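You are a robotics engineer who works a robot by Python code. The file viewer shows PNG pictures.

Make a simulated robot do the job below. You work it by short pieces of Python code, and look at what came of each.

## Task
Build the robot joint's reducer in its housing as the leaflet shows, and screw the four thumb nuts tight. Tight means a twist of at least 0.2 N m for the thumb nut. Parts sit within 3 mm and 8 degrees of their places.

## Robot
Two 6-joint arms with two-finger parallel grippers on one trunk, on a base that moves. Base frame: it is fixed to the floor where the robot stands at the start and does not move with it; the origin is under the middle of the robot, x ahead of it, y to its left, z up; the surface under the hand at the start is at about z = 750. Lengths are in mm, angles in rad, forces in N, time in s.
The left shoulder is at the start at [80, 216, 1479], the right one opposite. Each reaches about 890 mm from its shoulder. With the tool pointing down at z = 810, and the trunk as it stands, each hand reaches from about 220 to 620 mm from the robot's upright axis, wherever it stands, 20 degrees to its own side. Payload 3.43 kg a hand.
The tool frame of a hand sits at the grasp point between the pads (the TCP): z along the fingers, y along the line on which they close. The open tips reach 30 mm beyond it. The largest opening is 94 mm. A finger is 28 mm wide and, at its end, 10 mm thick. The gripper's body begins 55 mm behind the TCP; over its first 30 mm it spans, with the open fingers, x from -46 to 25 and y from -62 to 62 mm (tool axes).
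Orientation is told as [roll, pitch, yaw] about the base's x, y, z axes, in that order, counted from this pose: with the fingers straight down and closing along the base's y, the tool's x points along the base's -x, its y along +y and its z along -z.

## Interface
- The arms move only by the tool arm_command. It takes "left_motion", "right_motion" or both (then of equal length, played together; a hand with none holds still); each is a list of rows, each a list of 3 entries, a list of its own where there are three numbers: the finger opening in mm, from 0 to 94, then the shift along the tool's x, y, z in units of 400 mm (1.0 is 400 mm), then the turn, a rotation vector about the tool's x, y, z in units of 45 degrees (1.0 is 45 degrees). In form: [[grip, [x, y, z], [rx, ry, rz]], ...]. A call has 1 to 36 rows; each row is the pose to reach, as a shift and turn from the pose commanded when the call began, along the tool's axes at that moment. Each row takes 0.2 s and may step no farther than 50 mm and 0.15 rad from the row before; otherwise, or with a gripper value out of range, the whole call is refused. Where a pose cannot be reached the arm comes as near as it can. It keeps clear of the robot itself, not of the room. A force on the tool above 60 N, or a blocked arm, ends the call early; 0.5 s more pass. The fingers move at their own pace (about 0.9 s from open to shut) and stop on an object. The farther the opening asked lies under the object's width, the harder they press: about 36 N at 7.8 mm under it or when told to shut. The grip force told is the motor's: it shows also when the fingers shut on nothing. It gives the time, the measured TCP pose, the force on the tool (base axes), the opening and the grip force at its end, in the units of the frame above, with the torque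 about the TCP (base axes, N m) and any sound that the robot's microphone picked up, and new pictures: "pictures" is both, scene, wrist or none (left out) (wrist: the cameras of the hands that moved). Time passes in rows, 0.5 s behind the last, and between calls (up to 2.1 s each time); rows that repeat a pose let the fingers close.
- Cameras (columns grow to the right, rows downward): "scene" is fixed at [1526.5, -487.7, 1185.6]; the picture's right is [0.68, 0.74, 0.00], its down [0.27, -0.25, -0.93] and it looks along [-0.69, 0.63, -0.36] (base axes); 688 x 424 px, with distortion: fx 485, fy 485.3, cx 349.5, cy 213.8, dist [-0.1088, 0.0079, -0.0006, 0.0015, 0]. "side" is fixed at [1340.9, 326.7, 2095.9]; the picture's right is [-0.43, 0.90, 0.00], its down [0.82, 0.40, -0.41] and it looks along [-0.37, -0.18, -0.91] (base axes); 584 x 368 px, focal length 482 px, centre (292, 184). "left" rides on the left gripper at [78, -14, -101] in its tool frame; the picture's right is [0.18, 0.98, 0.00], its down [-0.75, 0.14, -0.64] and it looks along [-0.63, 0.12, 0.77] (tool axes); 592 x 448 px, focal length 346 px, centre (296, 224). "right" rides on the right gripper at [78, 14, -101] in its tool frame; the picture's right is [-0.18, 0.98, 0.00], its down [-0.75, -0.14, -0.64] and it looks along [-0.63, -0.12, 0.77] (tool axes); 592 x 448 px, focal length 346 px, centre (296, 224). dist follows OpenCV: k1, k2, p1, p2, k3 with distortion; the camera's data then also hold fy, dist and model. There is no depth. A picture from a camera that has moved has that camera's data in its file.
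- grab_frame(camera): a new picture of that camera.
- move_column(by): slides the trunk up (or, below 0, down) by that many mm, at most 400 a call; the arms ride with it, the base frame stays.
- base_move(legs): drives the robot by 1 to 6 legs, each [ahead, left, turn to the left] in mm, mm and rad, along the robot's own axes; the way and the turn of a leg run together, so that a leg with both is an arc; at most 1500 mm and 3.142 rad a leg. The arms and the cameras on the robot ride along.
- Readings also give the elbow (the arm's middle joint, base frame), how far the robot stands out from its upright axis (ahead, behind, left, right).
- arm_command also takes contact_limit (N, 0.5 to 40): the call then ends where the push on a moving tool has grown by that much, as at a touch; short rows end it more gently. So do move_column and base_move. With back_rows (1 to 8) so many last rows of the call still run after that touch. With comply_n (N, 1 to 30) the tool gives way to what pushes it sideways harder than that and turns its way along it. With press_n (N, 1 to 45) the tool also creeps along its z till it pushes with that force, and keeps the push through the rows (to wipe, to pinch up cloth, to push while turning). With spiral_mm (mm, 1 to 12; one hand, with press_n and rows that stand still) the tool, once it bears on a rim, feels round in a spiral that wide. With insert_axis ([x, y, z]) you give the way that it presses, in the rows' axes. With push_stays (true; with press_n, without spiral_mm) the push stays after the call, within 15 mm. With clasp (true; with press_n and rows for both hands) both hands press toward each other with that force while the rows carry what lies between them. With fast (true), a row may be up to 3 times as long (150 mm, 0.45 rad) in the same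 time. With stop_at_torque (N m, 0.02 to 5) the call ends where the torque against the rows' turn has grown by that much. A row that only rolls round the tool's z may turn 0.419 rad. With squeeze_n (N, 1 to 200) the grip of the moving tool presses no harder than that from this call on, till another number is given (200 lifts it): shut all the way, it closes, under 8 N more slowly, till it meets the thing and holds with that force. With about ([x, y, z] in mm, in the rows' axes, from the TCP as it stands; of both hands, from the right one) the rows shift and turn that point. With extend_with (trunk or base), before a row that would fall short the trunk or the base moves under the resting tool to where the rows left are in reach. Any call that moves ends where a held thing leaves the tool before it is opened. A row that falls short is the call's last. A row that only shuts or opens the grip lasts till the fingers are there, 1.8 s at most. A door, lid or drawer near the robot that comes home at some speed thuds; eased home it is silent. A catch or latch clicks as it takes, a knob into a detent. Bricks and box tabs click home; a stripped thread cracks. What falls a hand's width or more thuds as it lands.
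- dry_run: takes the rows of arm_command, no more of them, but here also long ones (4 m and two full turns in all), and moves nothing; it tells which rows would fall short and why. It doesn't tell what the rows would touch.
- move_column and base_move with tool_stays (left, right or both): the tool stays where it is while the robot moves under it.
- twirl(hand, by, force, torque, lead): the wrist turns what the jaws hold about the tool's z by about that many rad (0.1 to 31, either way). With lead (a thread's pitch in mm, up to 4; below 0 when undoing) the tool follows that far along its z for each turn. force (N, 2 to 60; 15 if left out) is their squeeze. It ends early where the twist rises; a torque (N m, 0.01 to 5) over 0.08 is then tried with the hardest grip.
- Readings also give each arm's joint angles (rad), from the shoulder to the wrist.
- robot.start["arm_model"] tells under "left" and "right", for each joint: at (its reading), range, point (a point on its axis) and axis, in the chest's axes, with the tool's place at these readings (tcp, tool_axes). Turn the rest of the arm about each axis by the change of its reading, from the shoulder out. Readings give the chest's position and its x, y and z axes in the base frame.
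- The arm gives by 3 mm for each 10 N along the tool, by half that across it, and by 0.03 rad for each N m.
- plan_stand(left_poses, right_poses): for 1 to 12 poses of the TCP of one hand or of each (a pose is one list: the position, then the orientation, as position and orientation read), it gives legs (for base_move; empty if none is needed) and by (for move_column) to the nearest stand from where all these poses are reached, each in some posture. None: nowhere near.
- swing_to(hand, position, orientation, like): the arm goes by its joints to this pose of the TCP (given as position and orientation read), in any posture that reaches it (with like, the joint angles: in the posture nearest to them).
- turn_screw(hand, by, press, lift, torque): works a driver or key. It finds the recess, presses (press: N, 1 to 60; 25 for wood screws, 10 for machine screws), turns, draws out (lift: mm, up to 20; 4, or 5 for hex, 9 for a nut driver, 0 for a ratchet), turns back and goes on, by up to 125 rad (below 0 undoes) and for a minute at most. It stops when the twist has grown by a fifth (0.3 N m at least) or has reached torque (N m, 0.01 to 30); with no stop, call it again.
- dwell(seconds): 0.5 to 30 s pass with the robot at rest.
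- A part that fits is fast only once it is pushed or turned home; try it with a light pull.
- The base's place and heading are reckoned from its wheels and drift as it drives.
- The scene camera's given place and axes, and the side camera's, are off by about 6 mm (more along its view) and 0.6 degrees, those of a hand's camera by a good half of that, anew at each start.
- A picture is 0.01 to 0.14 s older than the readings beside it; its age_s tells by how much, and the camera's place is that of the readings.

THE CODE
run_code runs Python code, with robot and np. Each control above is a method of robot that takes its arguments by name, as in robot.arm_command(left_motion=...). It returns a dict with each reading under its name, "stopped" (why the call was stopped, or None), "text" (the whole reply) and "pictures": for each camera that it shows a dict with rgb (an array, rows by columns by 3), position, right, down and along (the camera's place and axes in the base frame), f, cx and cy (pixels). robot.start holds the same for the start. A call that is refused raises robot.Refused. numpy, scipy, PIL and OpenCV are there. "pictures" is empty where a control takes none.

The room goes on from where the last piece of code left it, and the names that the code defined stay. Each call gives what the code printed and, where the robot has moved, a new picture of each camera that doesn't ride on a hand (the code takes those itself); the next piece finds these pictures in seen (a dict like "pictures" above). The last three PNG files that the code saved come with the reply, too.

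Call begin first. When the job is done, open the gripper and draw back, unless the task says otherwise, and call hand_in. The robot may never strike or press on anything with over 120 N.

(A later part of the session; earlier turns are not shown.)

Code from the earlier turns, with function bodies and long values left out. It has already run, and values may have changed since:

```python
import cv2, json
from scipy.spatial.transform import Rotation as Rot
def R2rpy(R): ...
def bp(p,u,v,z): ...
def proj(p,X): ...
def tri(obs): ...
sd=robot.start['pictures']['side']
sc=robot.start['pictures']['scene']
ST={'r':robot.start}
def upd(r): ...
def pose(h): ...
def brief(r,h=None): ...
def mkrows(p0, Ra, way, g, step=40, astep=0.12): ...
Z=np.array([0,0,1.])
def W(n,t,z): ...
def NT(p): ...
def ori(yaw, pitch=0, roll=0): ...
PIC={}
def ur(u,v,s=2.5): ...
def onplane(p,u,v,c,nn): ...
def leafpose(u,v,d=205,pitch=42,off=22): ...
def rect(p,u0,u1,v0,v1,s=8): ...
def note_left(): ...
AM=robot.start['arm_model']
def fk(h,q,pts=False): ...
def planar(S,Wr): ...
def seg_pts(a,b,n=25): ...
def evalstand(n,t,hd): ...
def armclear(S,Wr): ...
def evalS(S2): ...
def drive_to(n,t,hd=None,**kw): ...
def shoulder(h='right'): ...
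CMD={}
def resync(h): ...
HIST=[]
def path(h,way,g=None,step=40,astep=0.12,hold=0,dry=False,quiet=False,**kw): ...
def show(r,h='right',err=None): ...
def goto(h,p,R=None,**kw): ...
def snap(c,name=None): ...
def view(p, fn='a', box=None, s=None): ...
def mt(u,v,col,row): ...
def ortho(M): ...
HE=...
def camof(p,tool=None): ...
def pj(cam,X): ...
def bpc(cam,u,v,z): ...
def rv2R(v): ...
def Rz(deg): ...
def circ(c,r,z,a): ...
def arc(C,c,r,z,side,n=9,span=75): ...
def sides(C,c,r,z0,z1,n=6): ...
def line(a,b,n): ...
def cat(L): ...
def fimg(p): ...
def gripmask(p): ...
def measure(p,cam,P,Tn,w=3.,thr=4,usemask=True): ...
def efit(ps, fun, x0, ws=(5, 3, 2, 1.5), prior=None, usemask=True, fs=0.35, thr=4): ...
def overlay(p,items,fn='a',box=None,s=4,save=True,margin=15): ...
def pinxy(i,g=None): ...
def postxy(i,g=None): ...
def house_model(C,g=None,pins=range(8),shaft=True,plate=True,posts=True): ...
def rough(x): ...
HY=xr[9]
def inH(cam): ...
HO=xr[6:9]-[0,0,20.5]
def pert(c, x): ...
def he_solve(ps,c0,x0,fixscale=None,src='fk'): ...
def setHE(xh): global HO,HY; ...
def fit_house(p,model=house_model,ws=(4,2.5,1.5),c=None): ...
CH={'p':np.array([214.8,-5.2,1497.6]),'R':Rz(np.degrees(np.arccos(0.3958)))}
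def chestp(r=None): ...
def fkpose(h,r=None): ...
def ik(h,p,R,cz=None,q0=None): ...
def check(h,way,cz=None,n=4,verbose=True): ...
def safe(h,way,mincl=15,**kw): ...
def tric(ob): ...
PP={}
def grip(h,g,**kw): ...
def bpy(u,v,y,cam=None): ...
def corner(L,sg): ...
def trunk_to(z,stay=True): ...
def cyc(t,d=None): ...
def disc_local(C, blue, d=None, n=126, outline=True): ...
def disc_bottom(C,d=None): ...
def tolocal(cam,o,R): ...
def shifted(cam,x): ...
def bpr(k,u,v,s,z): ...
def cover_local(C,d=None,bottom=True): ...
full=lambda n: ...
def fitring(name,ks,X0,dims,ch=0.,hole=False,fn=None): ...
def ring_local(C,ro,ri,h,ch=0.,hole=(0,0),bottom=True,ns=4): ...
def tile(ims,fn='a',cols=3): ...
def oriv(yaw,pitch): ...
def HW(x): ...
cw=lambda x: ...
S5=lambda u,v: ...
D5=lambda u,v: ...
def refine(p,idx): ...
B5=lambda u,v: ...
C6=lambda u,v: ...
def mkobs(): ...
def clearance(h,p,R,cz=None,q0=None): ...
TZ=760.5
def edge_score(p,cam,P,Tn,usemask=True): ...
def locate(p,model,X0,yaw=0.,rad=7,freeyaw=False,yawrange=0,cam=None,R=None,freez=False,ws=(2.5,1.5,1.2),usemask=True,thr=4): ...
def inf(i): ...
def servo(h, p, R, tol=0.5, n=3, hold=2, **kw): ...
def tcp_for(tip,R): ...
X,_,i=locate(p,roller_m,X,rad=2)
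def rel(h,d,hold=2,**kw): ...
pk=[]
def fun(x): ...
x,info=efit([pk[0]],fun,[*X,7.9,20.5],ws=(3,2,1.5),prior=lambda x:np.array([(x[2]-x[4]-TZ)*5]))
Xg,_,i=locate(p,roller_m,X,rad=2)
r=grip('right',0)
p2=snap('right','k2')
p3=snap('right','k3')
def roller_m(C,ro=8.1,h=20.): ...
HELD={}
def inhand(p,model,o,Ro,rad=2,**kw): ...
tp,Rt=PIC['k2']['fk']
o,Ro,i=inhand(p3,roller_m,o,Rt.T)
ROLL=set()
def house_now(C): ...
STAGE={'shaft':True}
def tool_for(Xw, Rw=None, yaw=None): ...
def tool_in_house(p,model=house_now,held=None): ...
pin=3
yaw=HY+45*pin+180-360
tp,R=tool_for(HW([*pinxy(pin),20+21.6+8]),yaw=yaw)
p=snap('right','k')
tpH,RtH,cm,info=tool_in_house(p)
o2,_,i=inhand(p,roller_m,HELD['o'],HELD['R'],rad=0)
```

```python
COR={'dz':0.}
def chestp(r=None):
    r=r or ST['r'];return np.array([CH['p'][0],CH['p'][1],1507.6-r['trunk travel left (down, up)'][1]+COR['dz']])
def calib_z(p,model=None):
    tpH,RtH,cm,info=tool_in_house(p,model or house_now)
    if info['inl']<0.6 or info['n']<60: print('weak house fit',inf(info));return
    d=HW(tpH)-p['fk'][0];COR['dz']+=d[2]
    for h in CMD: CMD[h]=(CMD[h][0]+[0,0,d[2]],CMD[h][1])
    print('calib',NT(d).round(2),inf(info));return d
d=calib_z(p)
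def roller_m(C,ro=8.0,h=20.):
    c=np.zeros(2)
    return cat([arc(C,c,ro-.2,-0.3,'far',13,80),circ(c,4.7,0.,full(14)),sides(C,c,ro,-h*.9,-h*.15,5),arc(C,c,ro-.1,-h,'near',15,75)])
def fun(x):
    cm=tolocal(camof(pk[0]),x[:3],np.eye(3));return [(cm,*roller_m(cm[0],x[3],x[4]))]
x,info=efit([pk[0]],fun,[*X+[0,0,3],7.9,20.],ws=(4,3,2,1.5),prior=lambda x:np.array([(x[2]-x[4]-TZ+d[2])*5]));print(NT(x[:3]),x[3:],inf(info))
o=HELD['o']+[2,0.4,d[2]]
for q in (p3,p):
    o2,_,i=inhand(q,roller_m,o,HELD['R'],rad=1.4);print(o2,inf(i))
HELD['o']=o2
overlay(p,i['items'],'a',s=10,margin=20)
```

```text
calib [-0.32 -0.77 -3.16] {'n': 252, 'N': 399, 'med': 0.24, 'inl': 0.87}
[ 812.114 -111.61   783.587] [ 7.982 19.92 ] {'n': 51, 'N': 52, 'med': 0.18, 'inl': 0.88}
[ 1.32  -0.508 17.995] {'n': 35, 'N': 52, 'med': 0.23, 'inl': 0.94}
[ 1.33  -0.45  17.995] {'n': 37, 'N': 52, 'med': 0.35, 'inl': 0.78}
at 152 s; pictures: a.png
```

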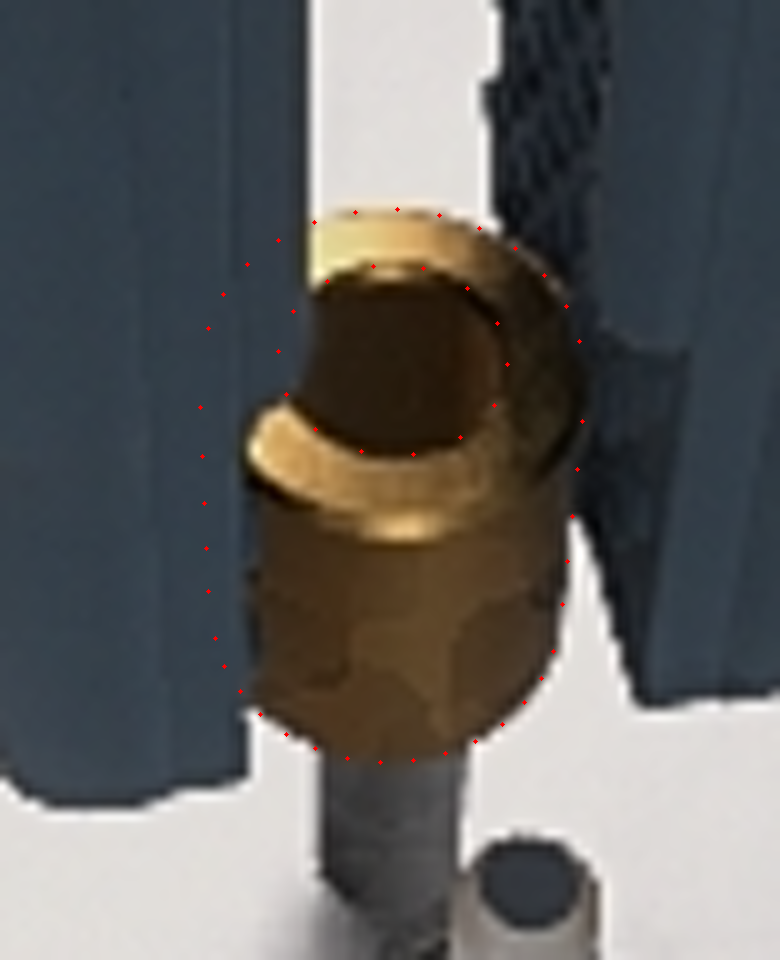

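```python
def held_in_house(model=None,name='k'):
    p=snap('right',name);tpH,RtH,cm,info=tool_in_house(p,model or house_now);p['cmH']=cm
    return tpH+RtH@HELD['o'],RtH@HELD['R'],info,p
def align(target,tol=0.35,n=5,yaw=None,model=None,ztol=1.2,gain=0.85,tilt=False,yawtol=0.3):
    target=np.array(target,float)
    for it in range(n+1):
        X,Ro,info,p=held_in_house(model)
        assert info['inl']>0.55 and info['n']>50,inf(info)
        e=target-X;ey=0 if yaw is None else (yaw-np.degrees(np.arctan2(Ro[1,0],Ro[0,0]))+180)%360-180
        ax=np.cross(Ro[:,2],Z) if tilt else np.zeros(3)
        print(f'  e {e.round(2)} eyaw {ey:.2f} tilt {np.degrees(np.cross(Ro[:,2],Z))[:2].round(2)}',inf(info))
        if (np.hypot(*e[:2])<tol and abs(e[2])<ztol and abs(ey)<yawtol and np.linalg.norm(ax)<0.006) or it==n: break
        assert np.linalg.norm(e[:2])<8
        dR=Rz(ey)@rv2R(Rz(HY)@ax);c=CMD['right'][0]+CMD['right'][1]@HELD['o']
        ee=e*(1 if np.hypot(*e[:2])>1.5 else np.array([gain,gain,1]))
        r=goto('right',c+Rz(HY)@ee+dR@(CMD['right'][0]-c),dR@CMD['right'][1],hold=2,quiet=True,contact_limit=5)
        if r['stopped']: break
    return X,Ro,e
X,Ro,e=align([*pinxy(pin),44.5])
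r=rel('right',[0,0,-27],step=2,hold=0,contact_limit=4)
X,Ro,info,p=held_in_house();print(X,inf(info));view(p,'a',box=(200,180,420,400),s=4)
```

```text
e [ 1.8  -3.79 -8.07] eyaw 0.00 tilt [-0.11  0.  ] {'n': 255, 'N': 399, 'med': 0.23, 'inl': 0.87}
  e [0.53 1.77 0.22] eyaw 0.00 tilt [-0.17 -0.06] {'n': 251, 'N': 399, 'med': 0.2, 'inl': 0.88}
  e [-0.59 -0.81 -0.96] eyaw 0.00 tilt [-0.1  -0.06] {'n': 251, 'N': 399, 'med': 0.21, 'inl': 0.88}
  e [-0.24  0.65  1.09] eyaw 0.00 tilt [-0.11 -0.07] {'n': 255, 'N': 399, 'med': 0.23, 'inl': 0.85}
  e [-0.67  0.33  0.08] eyaw 0.00 tilt [-0.1  -0.01] {'n': 253, 'N': 399, 'med': 0.2, 'inl': 0.87}
  e [ 0.11  0.7  -0.44] eyaw 0.00 tilt [-0.17 -0.06] {'n': 254, 'N': 399, 'med': 0.21, 'inl': 0.88}
right NT [721.5 151.  833.6] rpy [ -0.1   0.1 -23.1] err [ 0.4 -0.6 19.1] F [ 1.  -0.2  0. ] Tq [-0.03, -0.01, -0.02] w 14.5 g 36.1 chest 1501.8 {'stopped': "stopped in row 5 (right hand): the force on the tool changed by as much as was asked; the commanded pose now lies on the row's line, as far along as the tool got", 'stopped in row 5 (right hand)': "the force on the tool changed by as much as was asked; the commanded pose now lies on the row's line, as far along as the tool got"}
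[-38.227  38.085  38.017] {'n': 240, 'N': 399, 'med': 0.21, 'inl': 0.86}
at 158 s; pictures: scene, side, a.png
```

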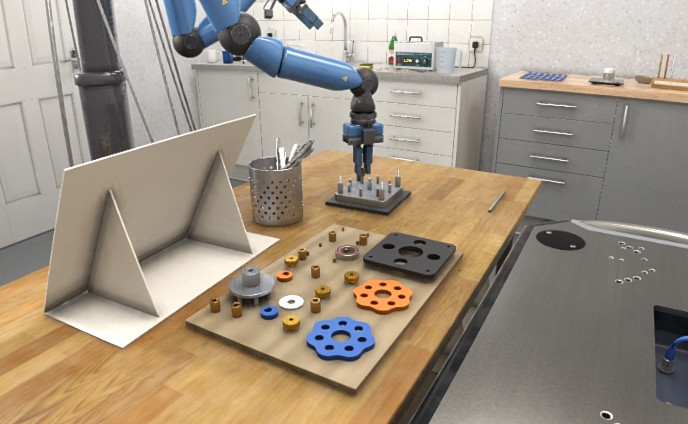

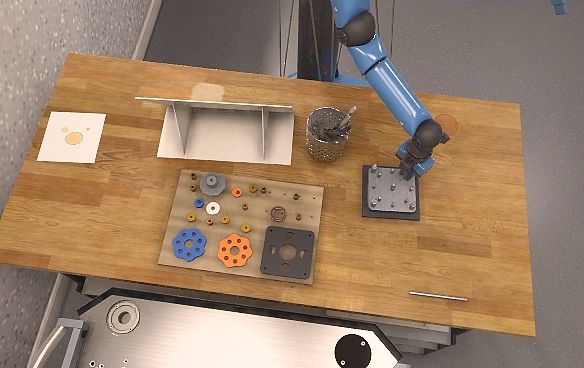

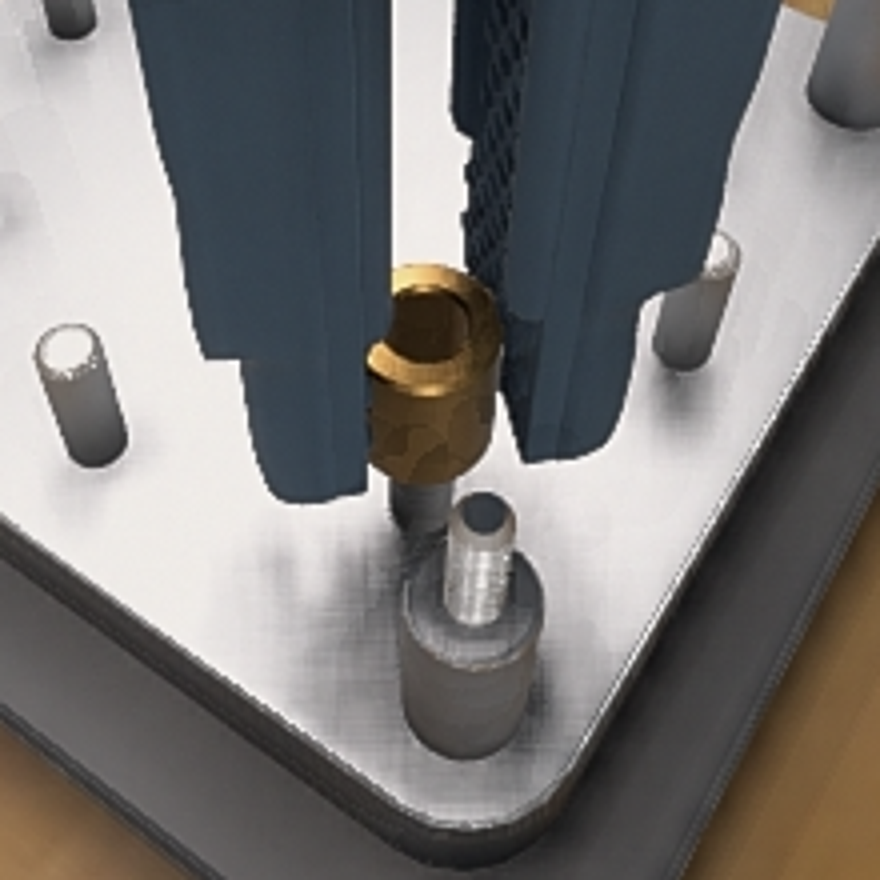

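```python
o2,_,i=inhand(p,roller_m,HELD['o'],HELD['R'],rad=0);print(o2,inf(i))
def show(r,h='right',err=None):
    pf,Rf=fkpose(h,r)
    ex={k:(v[:28] if k=='stopped' else v) for k,v in r.items() if not k.startswith(('left_','right_','right j','left j','stopped in')) and k not in('text','pictures','chest axes','stands out','trunk travel left (down, up)','robot x, y, heading','chest position','time') and v is not None}
    print(h,'NT',NT(pf).round(1),'rpy',np.degrees(R2rpy(Rf)).round(1),'F(H)',(Rz(-HY)@r.get(h+'_mean force',r[h+'_contact_force'])).round(1),'Tq',r[h+'_wrist_torque'],'w',r[h+'_width'],'g',r[h+'_grasp_force'],ex)
r=rel('right',[0,0,-10],step=2,hold=2,contact_limit=10)
X,Ro,info,p=held_in_house();print(X,inf(info))
o2,_,i=inhand(p,roller_m,HELD['o'],HELD['R'],rad=0);print(o2,inf(i))
r=rel('right',[0,0,-(X[2]-20)-2.5],step=1.5,hold=2,contact_limit=8)
X,Ro,info,p=held_in_house();print(X,inf(info));view(p,'a',box=(200,180,420,400),s=4)
o2,_,i=inhand(p,roller_m,HELD['o'],HELD['R'],rad=0);print(o2,inf(i))
```

```text
[ 1.337 -0.608 17.994] {'n': 38, 'N': 52, 'med': 0.26, 'inl': 0.89}
right NT [721.6 151.1 824.2] rpy [ -0.1   0.  -23.2] F(H) [ 1.4 -2.2  0.5] Tq [-0.05, -0.07, 0.0] w 14.5 g 36.2 {}
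[-38.111  37.833  28.136] {'n': 216, 'N': 399, 'med': 0.24, 'inl': 0.83}
[ 1.328 -0.442 17.995] {'n': 34, 'N': 52, 'med': 0.33, 'inl': 0.74}
right NT [722.1 152.3 814.3] rpy [  0.   -0.1 -23.1] F(H) [ 1.6 -4.8  1.8] Tq [-0.06, -0.08, -0.01] w 14.5 g 35.7 {}
[-37.389  37.941  13.618] {'n': 128, 'N': 399, 'med': 0.36, 'inl': 0.7}
[ 1.289 -0.322 17.995] {'n': 29, 'N': 52, 'med': 0.38, 'inl': 0.72}
at 162 s; pictures: scene, side, a.png
```

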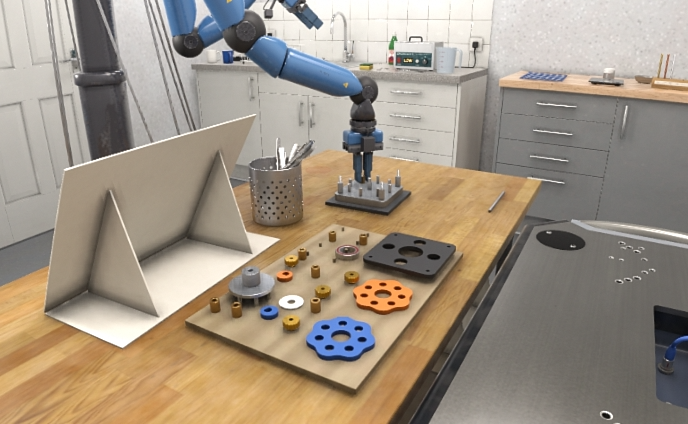

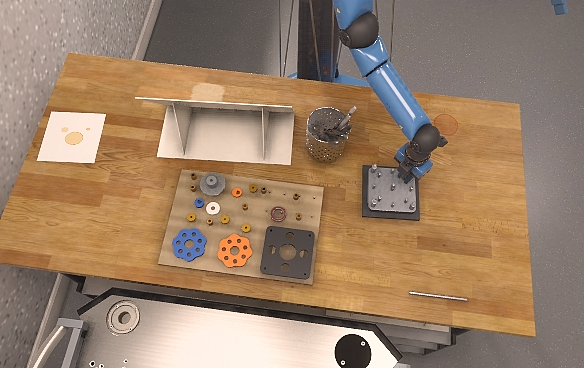

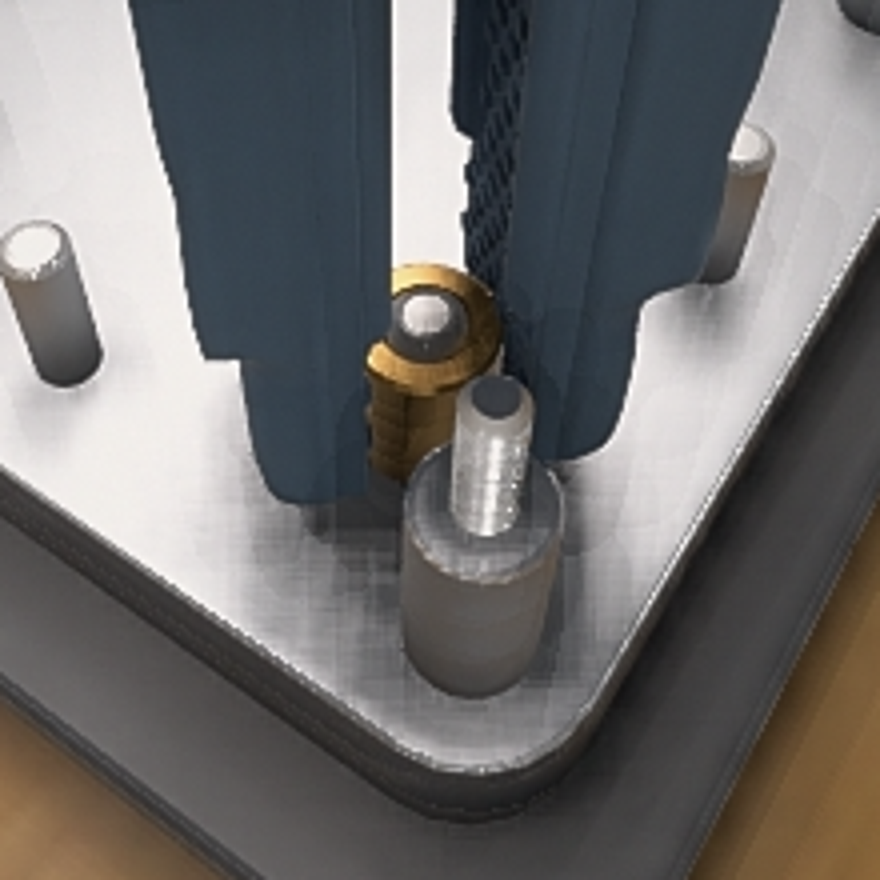

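```python
for h,w,r in HIST[-14:]:
    print(r['time'],r['trunk travel left (down, up)'],r['chest position'][2],'cmd',w[0][2].round(1),'read',r['right_position'][2],'fk',fkpose('right',r)[0][2].round(1),r['right_joint angles'])
print(HO,HELD['o'])
for dz in (0,2,4,6):
    c=inH(camof(p));c=(c[0]+[0,0,dz],c[1]);cm,info=fit_house(p,house_now,c=c);Rt=cm[1]@HE['right'][1].T;tp=cm[0]-Rt@HE['right'][0];print(dz,tp+Rt@HELD['o'],inf(info))
```

```text
143.9 [-836.0, 4.0] 1501.8 cmd 825.8 read 824.1 fk 823.4 [0.744, 0.183, 0.0, 1.11, 0.0, -1.293, 1.293]
144.9 [-836.0, 4.0] 1501.8 cmd 822.8 read 820.5 fk 820.9 [0.742, 0.187, 0.0, 1.096, 0.0, -1.283, 1.293]
145.6 [-836.0, 4.0] 1501.8 cmd 822.8 read 820.4 fk 820.9 [0.742, 0.187, 0.0, 1.096, 0.0, -1.283, 1.293]
147.0 [-836.0, 4.0] 1501.8 cmd 801.5 read 799.9 fk 799.1 [0.74, 0.229, 0.0, 0.962, 0.0, -1.19, 1.302]
148.9 [-836.0, 4.0] 1501.8 cmd 841.5 read 841.1 fk 839.6 [0.738, 0.169, 0.0, 1.183, 0.0, -1.353, 1.293]
152.2 [-836.0, 4.0] 1501.8 cmd 852.2 read 852.8 fk 852.1 [0.047, 0.267, 0.0, 1.089, 0.003, -1.354, 1.518]
153.1 [-836.0, 4.0] 1501.8 cmd 841.0 read 843.3 fk 843.0 [0.059, 0.269, 0.0, 1.056, 0.003, -1.325, 1.508]
153.9 [-836.0, 4.0] 1501.8 cmd 841.2 read 845.3 fk 844.6 [0.056, 0.276, 0.0, 1.051, 0.003, -1.326, 1.51]
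154.8 [-836.0, 4.0] 1501.8 cmd 840.3 read 842.4 fk 841.9 [0.059, 0.274, 0.0, 1.045, 0.003, -1.319, 1.508]
155.5 [-836.0, 4.0] 1501.8 cmd 841.4 read 844.4 fk 843.1 [0.059, 0.274, 0.0, 1.049, 0.003, -1.323, 1.508]
156.3 [-836.0, 4.0] 1501.8 cmd 841.4 read 844.5 fk 843.7 [0.058, 0.272, 0.0, 1.054, 0.003, -1.326, 1.51]
157.9 [-833.0, 7.0] 1501.8 cmd 814.4 read 837.1 fk 833.6 [0.059, 0.283, 0.0, 1.014, 0.002, -1.299, 1.508]
159.4 [-833.0, 7.0] 1501.8 cmd 823.6 read 827.9 fk 824.2 [0.058, 0.298, 0.0, 0.96, 0.0, -1.26, 1.51]
161.7 [-833.0, 7.0] 1501.6 cmd 812.9 read 817.5 fk 814.3 [0.056, 0.319, 0.0, 0.894, -0.002, -1.213, 1.511]
[686.51  347.86  781.481] [ 1.33  -0.45  17.995]
0 [-37.654  37.738  14.177] {'n': 173, 'N': 399, 'med': 0.4, 'inl': 0.69}
2 [-38.091  37.853  18.092] {'n': 211, 'N': 399, 'med': 0.21, 'inl': 0.83}
4 [-38.093  37.858  18.116] {'n': 211, 'N': 399, 'med': 0.22, 'inl': 0.82}
6 [-38.094  37.857  18.112] {'n': 212, 'N': 399, 'med': 0.22, 'inl': 0.83}
at 162 s; pictures: none, as the robot has not moved
```

```python
CZ={'z':1507.6-4+COR['dz']};print(CZ)
def chestp(r=None):
    r=r or ST['r']
    if r is ST['r'] and abs(r['chest position'][2]-CZ['z'])>6.5:
        print('!! trunk moved',r['chest position'][2],CZ['z']);CZ['z']=r['chest position'][2]
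    return np.array([CH['p'][0],CH['p'][1],CZ['z']])
def calib_z(p,model=None):
    tpH,RtH,cm,info=tool_in_house(p,model or house_now)
    if info['inl']<0.6 or info['n']<60: print('weak house fit',inf(info));return
    d=HW(tpH)-p['fk'][0];CZ['z']+=d[2]
    for h in CMD: CMD[h]=(CMD[h][0]+[0,0,d[2]],CMD[h][1])
    print('calib',NT(d).round(2),inf(info));return d
def trunk_to(z,stay=True):
    by=float(z-CZ['z'])
    if abs(by)<4: return
    if stay:
        e,c,q=clearance('right',*CMD['right'],cz=z)
        assert e<1 and min(c.values())>15,(e,c)
    r=robot.move_column(by=by,**({'tool_stays':'right'} if stay else {}))
    CZ['z']=np.mean([CZ['z']+by,r['chest position'][2]]);upd(r);resync('left');resync('right')
    print('trunk',CZ['z'].round(1),r['chest position'][2],r['stopped'],NT(CMD['right'][0]).round(1))
    return r
def fit_house(p,model=house_model,ws=(4,2.5,1.5),c=None):
    c=c or inH(camof(p));best=None
    for dz in (0,-3,3):
        c1=(c[0]+[0,0,dz],c[1])
        def fun(x):
            cm=pert(c1,x);return [(cm,*model(cm[0]))]
        x,info=efit([p],fun,np.zeros(6),ws=ws,prior=lambda x:np.r_[x[:3]*.2,x[3:]*.5])
        sc_=info['n']*info['inl']
        if best is None or sc_>best[0]: best=(sc_,pert(c1,x),info)
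        if info['inl']>0.8 and info['med']<0.28: break
    return best[1],best[2]
CMD['right']=(CMD['right'][0]+[0,0,3],CMD['right'][1])
r=rel('right',[0.3,-0.6,-2.5],step=0.8,hold=2,contact_limit=6)
X,Ro,info,p=held_in_house();print(X,inf(info));o2,_,i=inhand(p,roller_m,HELD['o'],HELD['R'],rad=0);print(o2,inf(i))
r=upd(robot.dwell(seconds=0.6));show(r)
```

```text
{'z': np.float64(1500.436124773731)}
right NT [722.  150.2 815.8] rpy [ -0.1   0.1 -23.1] F(H) [-0.1 -3.5  6. ] Tq [-0.01, -0.02, 0.03] w 14.5 g 36.6 {'stopped': 'stopped in row 6 (right hand'}
[-38.034  37.858  17.266] {'n': 204, 'N': 399, 'med': 0.2, 'inl': 0.84}
[ 1.649 -0.517 17.995] {'n': 32, 'N': 52, 'med': 0.23, 'inl': 0.78}
right NT [721.7 151.5 816.2] rpy [ -0.    0.2 -23. ] F(H) [-0.6 -0.8  0.5] Tq [-0.04, -0.01, 0.03] w 14.5 g 36.5 {}
at 164 s; pictures: scene, side
```

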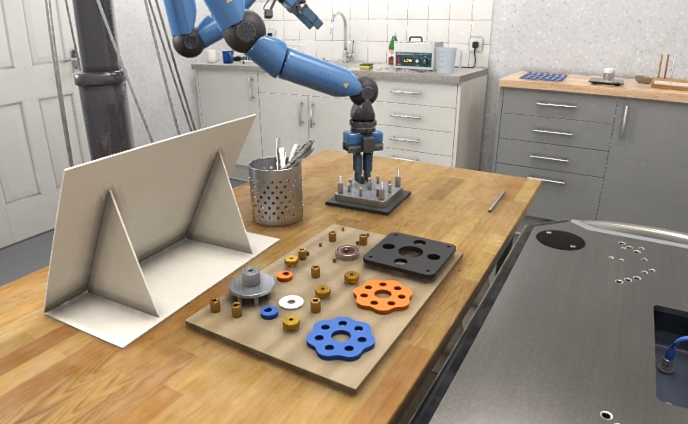

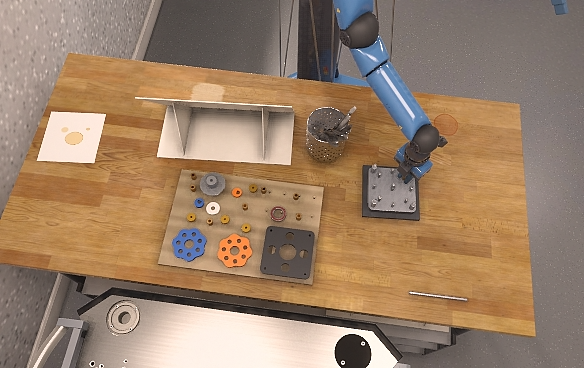

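```python
TZ=762.4
r=grip('right',26);show(r)
rel('right',[0,0,55],step=15);ROLL.add(pin)
p=snap('right','k');d=calib_z(p)
tpH,RtH,cm,info=tool_in_house(p)
X,_,i=locate(p,roller_m,[*pinxy(pin),20],cam=cm,rad=1.4);print(X,inf(i))
overlay(p,[(cm,*house_now(cm[0]))],'a',s=3,box=(100,130,520,448))
```

```text
right NT [721.5 151.3 815.6] rpy [ -0.    0.2 -23. ] F(H) [-0.  -0.   0.6] Tq [-0.01, 0.01, -0.02] w 25.5 g 0.0 {}
right NT [722.1 151.9 870.8] rpy [  0.    0.2 -23.1] F(H) [-0.1 -0.3  0.9] Tq [0.01, -0.04, -0.01] w 25.5 g 0.0 {}
calib [-0.1  -0.3   0.83] {'n': 258, 'N': 398, 'med': 0.2, 'inl': 0.86}
[-38.91   39.178  20.   ] {'n': 51, 'N': 52, 'med': 0.2, 'inl': 0.94}
at 166 s; pictures: scene, side, a.png
```

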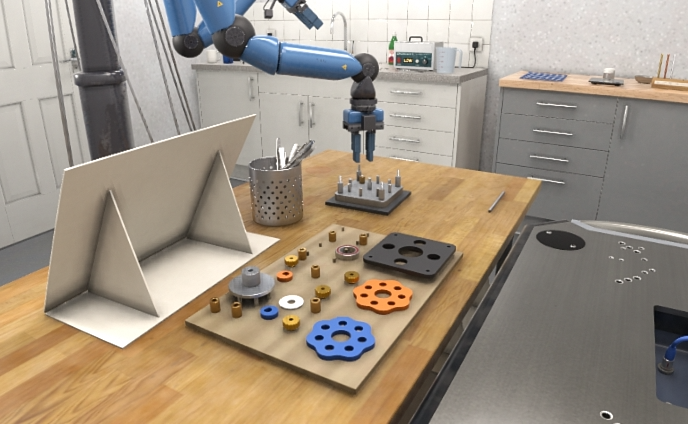

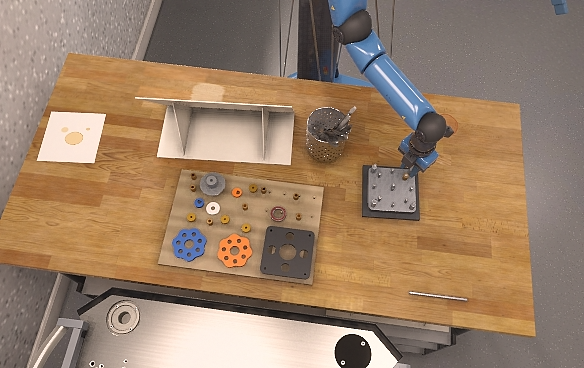

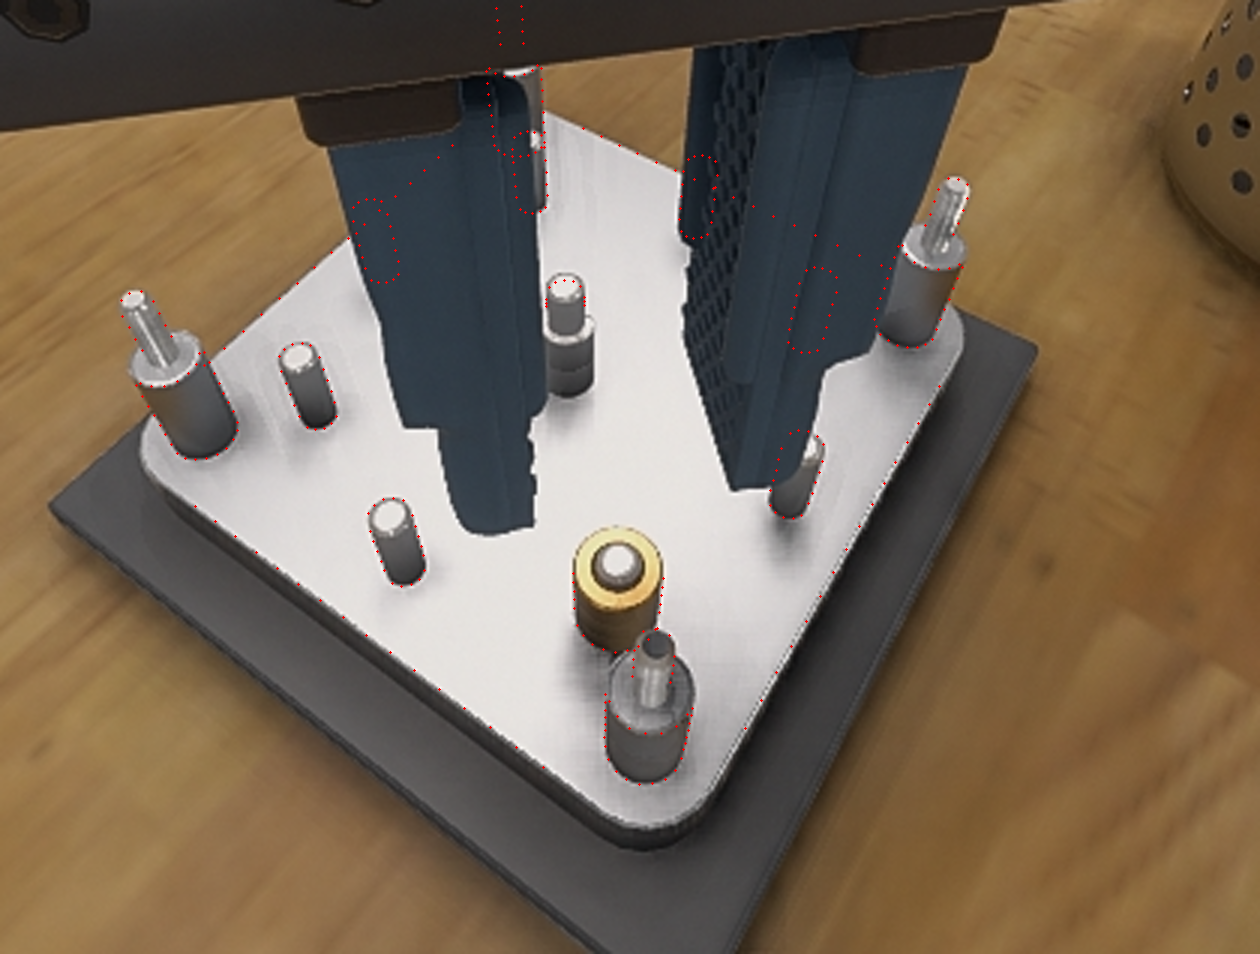

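```python
TZ=762.7
def curyaw(R=None):
    R=CMD['right'][1] if R is None else R;return np.degrees(np.arctan2(-R[0,1],R[1,1]))
def yawnear(y,arm):  # the same yaw, written within 180 deg of the arm's direction
    return (y-arm+180)%360-180+arm
def armdir(p): d=np.array(p)-shoulder();return np.degrees(np.arctan2(d[1],d[0]))
def shoulder(h='right'): return chestp()+CH['R']@np.array(AM[h]['point'][1])
def travel(pts,R,mincl=12,step=35,**kw):
    # through the points; the yaw goes the way that the wrist's range allows
    p0,R0_=CMD['right'];y0=yawnear(curyaw(R0_),armdir(p0));y1=yawnear(curyaw(R),armdir(pts[-1]))
    A0=Rz(-y0)@R0_;A1=Rz(-y1)@R;rv=Rot.from_matrix(A0.T@A1).as_rotvec()
    L=np.cumsum([np.linalg.norm(b-a) for a,b in zip([p0]+pts[:-1],pts)])+1e-6;way=[]
    for a,b,l0,l1 in zip([p0]+pts[:-1],pts,np.r_[0,L[:-1]],L):
        n=int(np.ceil(abs(y1-y0)*(l1-l0)/L[-1]/80))+(y1==y0)
        for i in range(1,n+1):
            s=(l0+(l1-l0)*i/n)/L[-1];way.append((a+(b-a)*i/n,Rz(y0+(y1-y0)*s)@A0@rv2R(rv*s)))
    me,cl=check('right',way,verbose=False)
    if me>1 or cl<mincl: check('right',way);raise RuntimeError('unsafe')
    for k in range(0,len(way)):
        pass
    chunk=[];cnt=0;pp,Rp=CMD['right'];r=None
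    for w in way:
        n=len(mkrows(pp,Rp,[w],0,step,0.13))
        if cnt+n>34: 
            r=path('right',chunk,step=step,astep=0.13,quiet=True,**kw);assert not r['stopped'];chunk=[];cnt=0
        chunk.append(w);cnt+=n;pp,Rp=w
    r=path('right',chunk,step=step,astep=0.13,hold=2,quiet=True,**kw);assert not r['stopped']
    return r
def pick(name,model,ztop,ztip,R,gopen,via,hover=18,mincl=12,lift=30,xoff=0.,freeyaw=False,yaw0=0.,yawrange=0,squeeze=None,rad=6):
    X=np.array([*PP[name][:2],ztop]);off=R@[xoff,0,0]*[1,1,0]
    travel(via+[tcp_for(X+off+[0,0,hover+25],R)],R,g=gopen,mincl=mincl)
    safe('right',[(tcp_for(X+off+[0,0,hover],R),R)],hold=2,quiet=True,mincl=mincl)
    p=snap('right','pk0');X,y,i=locate(p,model,X,yaw0,rad=rad,freeyaw=freeyaw,yawrange=yawrange);print(name,NT(X).round(1),round(y,1),inf(i));PP[name]=X
    im0=overlay(p,i['items'],save=False,s=5,margin=25)
    assert i['inl']>0.6 and i['n']>0.5*i['N']
    fe=p['fk'][0]-p['cmd'][0]
    tgt=tcp_for([X[0]+off[0],X[1]+off[1],ztip],R)-fe*0.7
    r=safe('right',[(tgt,R)],step=5,hold=2,contact_limit=5,mincl=mincl,quiet=True);assert not r['stopped']
    p=snap('right','pk1');Xg,y,i=locate(p,model,X,y,rad=1.4,freeyaw=freeyaw);tp,Rt=p['fk'];o=Rt.T@(Xg-tp);print(' before grip',o.round(2),inf(i))
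    r=grip('right',0,**({'squeeze_n':squeeze} if squeeze else {}));print(' width',r['right_width'],r['right_grasp_force'],r['right_contact_force'])
    tp2,Rt2=fkpose('right');o=o+0.5*Rt.T@[0,0,tp[2]-tp2[2]];o[1]=-0.2
    r=rel('right',[0,0,lift],step=6,quiet=True);assert not r['stopped']
    p=snap('right','pk2');o,Ro,i=inhand(p,model,o,Rt.T@Rz(y),rad=1.4,freeyaw=freeyaw);HELD.update(o=o,R=Ro);print(' in hand',o.round(2),inf(i),r['right_width'])
    tile([im0,overlay(p,i['items'],save=False,s=5,margin=25)],'a',2)
def over_house(Xh,Rw=None,yaw=None,via=[],zc=900,mincl=12):
    tp,R=tool_for(HW(Xh),Rw,yaw)
    travel(via+[np.array([tp[0],tp[1],max(zc,tp[2]+10)])],R,mincl=mincl)
    safe('right',[(tp,R)],step=15,hold=2,quiet=True)
def push_down(ztarget,limit=10,step=2,extra=1.0,model=None):
    X,Ro,info,p=held_in_house(model)
    r=rel('right',[0,0,ztarget-X[2]-extra],step=step,hold=1,contact_limit=limit,quiet=True)
    if not r['stopped']: show(r)
    X,Ro,info,p=held_in_house(model);print(' now',X.round(2),inf(info));return X,r
def place_roller(pin,yaw,via):
    over_house([*pinxy(pin),50],yaw=yaw,via=via)
    align([*pinxy(pin),44.5],tol=0.5,n=5,gain=0.6)
    X,r=push_down(20,limit=10,extra=0.3)
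    view(PIC['k'],'b',box=(200,180,420,400),s=3)
    return X
def release_roller(pin):
    grip('right',26);rel('right',[0,0,55],step=15,quiet=True);ROLL.add(pin)
    p=snap('right','k');tpH,RtH,cm,info=tool_in_house(p);print('fk err',NT(HW(tpH)-p['fk'][0]).round(2))
    X,_,i=locate(p,roller_m,[*pinxy(pin),20],cam=cm,rad=1.4);print('roller',pin,(X[:2]-pinxy(pin)).round(2),inf(i))
    view(p,'c',box=(100,130,520,448),s=2)
MID=W(860,-20,900)
trunk_to(1483);calib_z(snap('right','k'))
pick('r7',roller_m,TZ+20,TZ+11,ori(-60),30,[MID])
```

```text
trunk 1483.6 1484.1 None [721.7 151.5 872.1]
calib [ 0.34  0.02 -0.23] {'n': 263, 'N': 398, 'med': 0.2, 'inl': 0.88}
r7 [ 876.9 -144.9  782.7] 0.0 {'n': 7, 'N': 52, 'med': 0.15, 'inl': 1.0}
Traceback (most recent call last):
  File "code56", line 68, in <module>
    pick('r7',roller_m,TZ+20,TZ+11,ori(-60),30,[MID])
    ~~~~^^^^^^^^^^^^^^^^^^^^^^^^^^^^^^^^^^^^^^^^^^^^^
  File "code56", line 36, in pick
    assert i['inl']>0.6 and i['n']>0.5*i['N']
           ^^^^^^^^^^^^^^^^^^^^^^^^^^^^^^^^^^
AssertionError
at 171 s; pictures: scene, side
```

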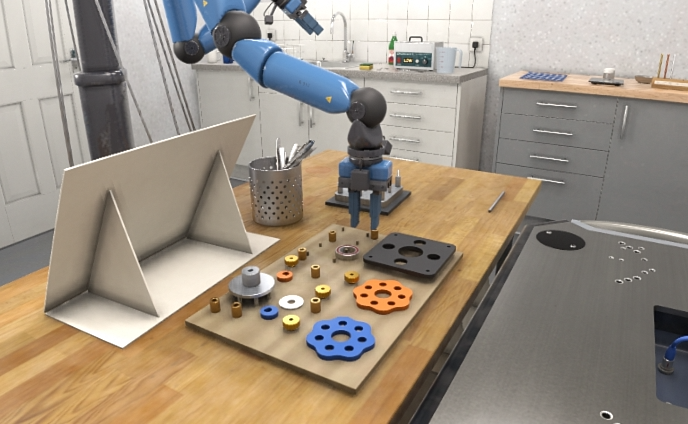

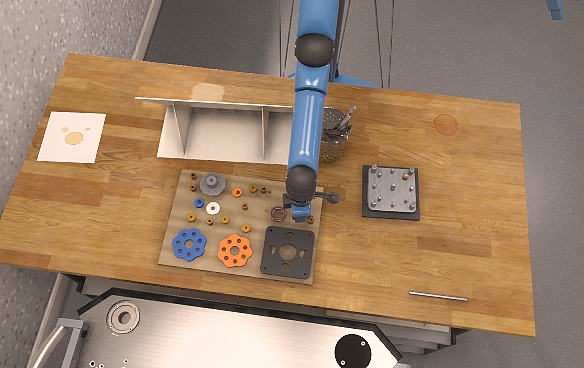

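```python
view(PIC['pk0'],'a',s=2)
tile([cv2.resize(np.ascontiguousarray(q['rgb'][190:270,310:410]),None,fx=7,fy=7,interpolation=cv2.INTER_CUBIC) for q in (sc,seen['scene'])]+[cv2.resize(np.ascontiguousarray(q['rgb'][170:250,250:350]),None,fx=7,fy=7,interpolation=cv2.INTER_CUBIC) for q in (sd,seen['side'])],'b',2)
for h,w,r in HIST[-3:]: print(NT(w[0]),r['text'][-400:]);show(r)
```

```text
[722.001 150.249 870.769] s: [0.059, 0.246, 0.0, 1.18, 0.003, -1.426, 1.508]
right_elbow: [501.9, 90.0, 1158.3]
right joints allow a turn about the tool's z of: [1.396, -4.363]
trunk travel left (down, up): [-833.0, 7.0]
robot x, y, heading: [212.2, -4.2, 1.161]
stands out: [561.0, 370.0, 340.0, 345.0]
chest position: [213.5, -5.7, 1501.8]
chest axes: [[0.3958, 0.9183, 0.0], [-0.9183, 0.3958, -0.0001], [-0.0001, 0.0, 1.0]]
right NT [722.1 151.9 853.7] rpy [  0.    0.2 -23.1] F(H) [-0.1 -0.3  0.9] Tq [0.01, -0.04, -0.01] w 25.5 g 0.0 {}
[ 881.659 -149.369  855.7  ]  0.363, 0.0, 1.021, -0.003, -1.382, 1.381]
right_elbow: [596.9, 34.7, 1157.2]
right joints allow a turn about the tool's z of: [1.571, -4.363]
trunk travel left (down, up): [-815.0, 25.0]
robot x, y, heading: [212.1, -4.2, 1.161]
stands out: [541.0, 370.0, 340.0, 614.0]
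chest position: [213.5, -4.5, 1484.1]
chest axes: [[0.3958, 0.9184, -0.0002], [-0.9184, 0.3958, -0.0004], [-0.0003, 0.0004, 1.0]]
right NT [ 885.6 -147.   857.6] rpy [  0.1  -0.2 -59.8] F(H) [ 0.6 -0.4 -0.2] Tq [-0.02, 0.01, 0.0] w 29.7 g 0.0 {}
[ 881.659 -149.369  830.7  ] [0.829, 0.394, 0.0, 0.885, -0.003, -1.278, 1.379]
right_elbow: [607.0, 39.5, 1161.3]
right joints allow a turn about the tool's z of: [1.571, -4.363]
trunk travel left (down, up): [-815.0, 25.0]
robot x, y, heading: [212.2, -4.2, 1.161]
stands out: [541.0, 370.0, 340.0, 613.0]
chest position: [213.7, -5.0, 1484.2]
chest axes: [[0.3958, 0.9183, 0.0], [-0.9183, 0.3958, -0.0001], [-0.0001, 0.0, 1.0]]
right NT [ 883.8 -147.9  831.4] rpy [  0.   -0.2 -59.8] F(H) [ 0.2 -0.1 -0.4] Tq [0.03, -0.02, -0.01] w 29.7 g 0.1 {}
at 171 s; pictures: a.png, b.png
```

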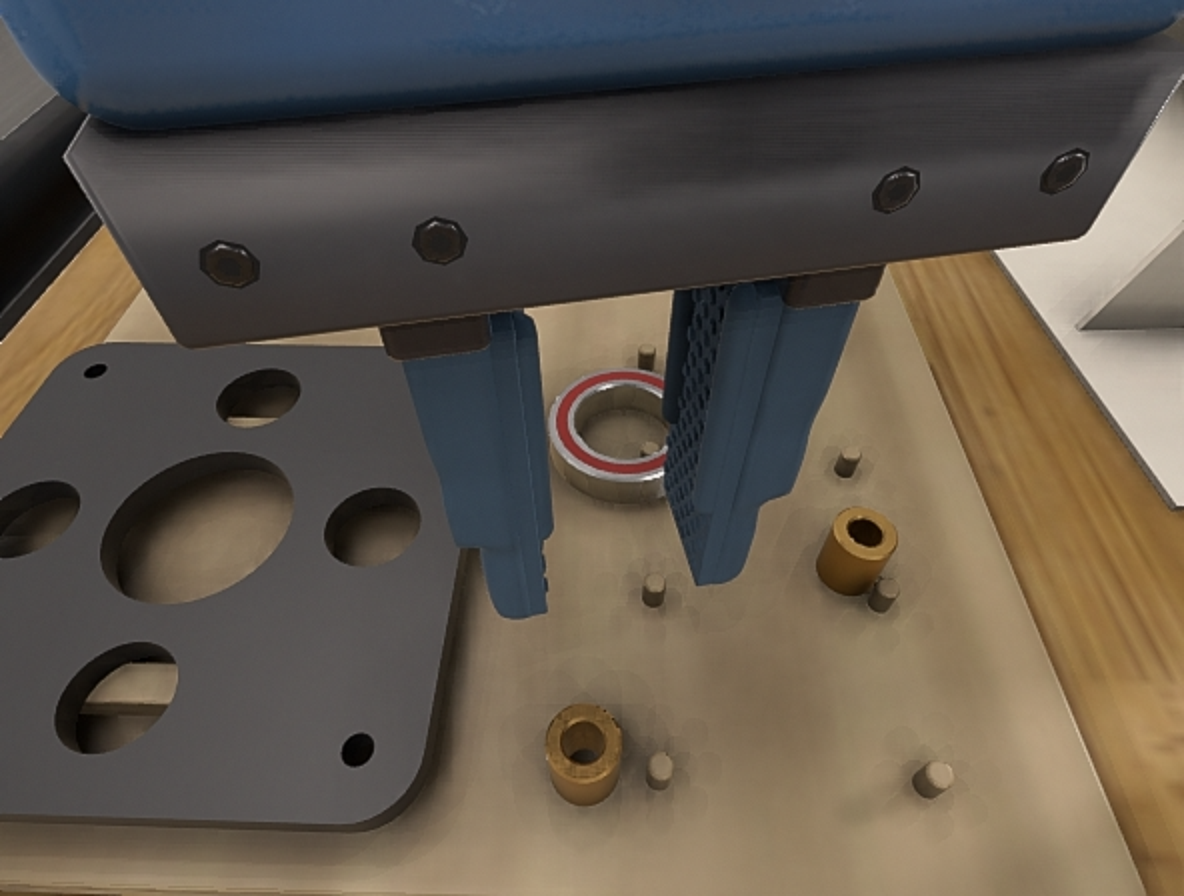

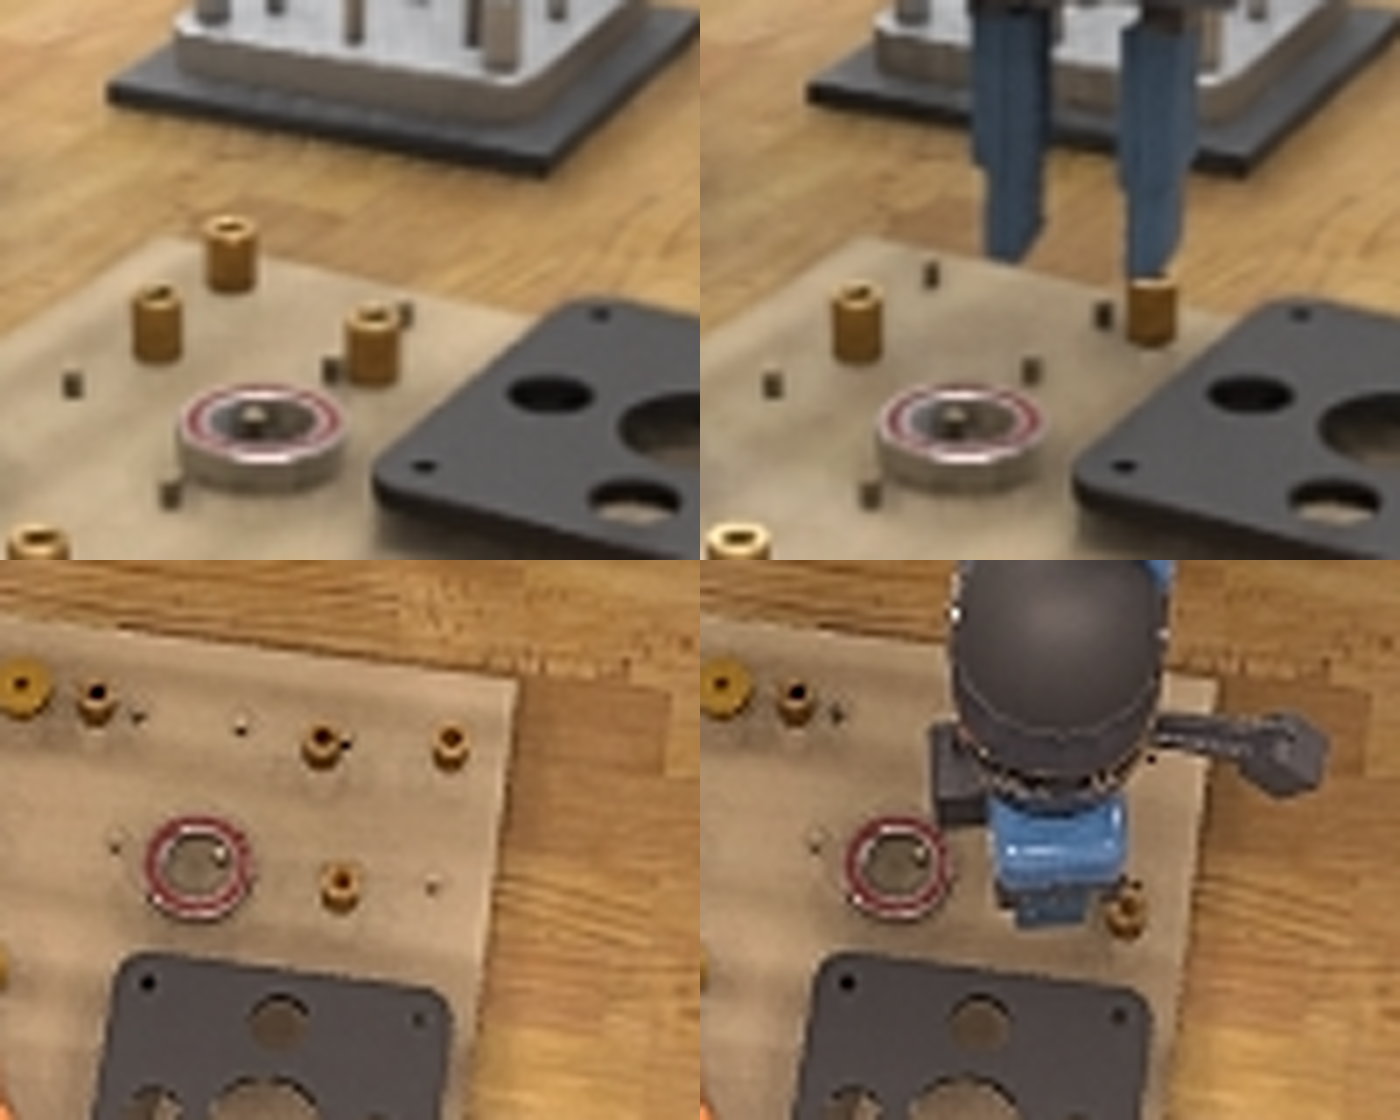

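```python
PP['r7']=bpr('pk0',584,741,2,TZ+20);print(NT(PP['r7']))
pick('r7',roller_m,TZ+20,TZ+11.5,ori(18),28,[CMD['right'][0]+[0,0,15]])
```

```text
[ 888.231 -112.627  782.7  ]
r7 [ 889.8 -112.4  782.7] -0.0 {'n': 45, 'N': 52, 'med': 0.19, 'inl': 0.93}
 before grip [ 2.26  1.1  21.04] {'n': 48, 'N': 52, 'med': 0.28, 'inl': 0.92}
 width 14.7 35.4 [-0.7, -0.8, 0.5]
 in hand [ 1.5  -0.4  20.98] {'n': 34, 'N': 52, 'med': 0.15, 'inl': 0.85} 14.7
at 179 s; pictures: scene, side, a.png
```

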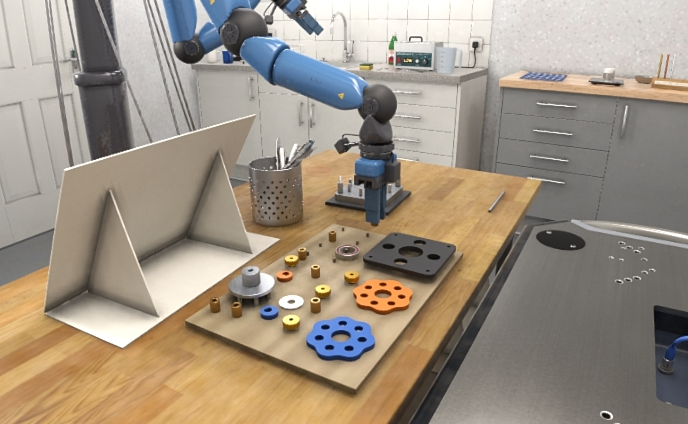

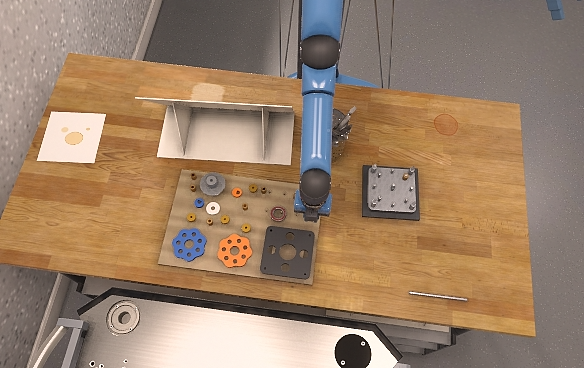

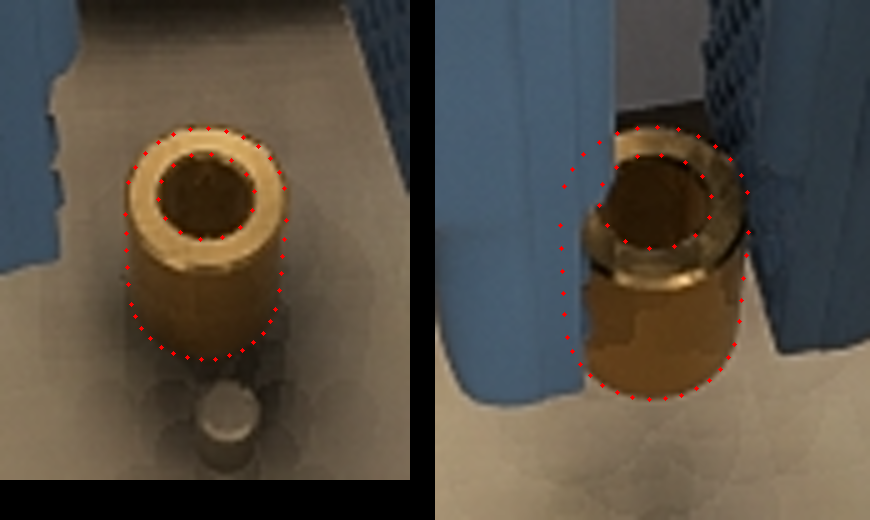

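```python
def house_check(model=None,fix=True):
    p=snap('right','hk');tpH,RtH,cm,info=tool_in_house(p,model or house_now);d=HW(tpH)-p['fk'][0]
    ok=info['inl']>0.62 and info['n']>70 and np.linalg.norm(d)<5
    print(' house check',NT(d).round(1),inf(info))
    if not ok:
        overlay(p,[(cm,*(model or house_now)(cm[0]))],'c',s=2,box=(0,0,592,448));raise RuntimeError('housing not where expected')
def over_house(Xh,Rw=None,yaw=None,via=[],zc=895,mincl=12,model=None):
    tp,R=tool_for(HW(Xh),Rw,yaw)
    travel(via+[np.array([tp[0],tp[1],max(zc,tp[2]+10)])],R,mincl=mincl)
    house_check(model)
    r=safe('right',[(tp,R)],step=10,hold=2,quiet=True,contact_limit=5);assert not r['stopped']
X=place_roller(5,HY+45*5-180,[CMD['right'][0]+[0,0,50]])
```

```text
house check [ 0.3 -0.7 -1. ] {'n': 279, 'N': 398, 'med': 0.18, 'inl': 0.9}
ikerr 0 worst {'upper': 158, 'fore': 89, 'wrist': 72, 'hand': 87, 'cam': 11} q [ 0.2   0.1   0.    1.37 -0.   -1.47 -0.2 ]
Traceback (most recent call last):
  File "code59", line 13, in <module>
    X=place_roller(5,HY+45*5-180,[CMD['right'][0]+[0,0,50]])
  File "code56", line 56, in place_roller
    over_house([*pinxy(pin),50],yaw=yaw,via=via)
    ~~~~~~~~~~^^^^^^^^^^^^^^^^^^^^^^^^^^^^^^^^^^
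  File "code59", line 12, in over_house
    r=safe('right',[(tp,R)],step=10,hold=2,quiet=True,contact_limit=5);assert not r['stopped']
  File "code29", line 39, in safe
    check(h,way);raise RuntimeError('unsafe')
                 ^^^^^^^^^^^^^^^^^^^^^^^^^^^^
RuntimeError: unsafe
at 181 s; pictures: scene, side
```

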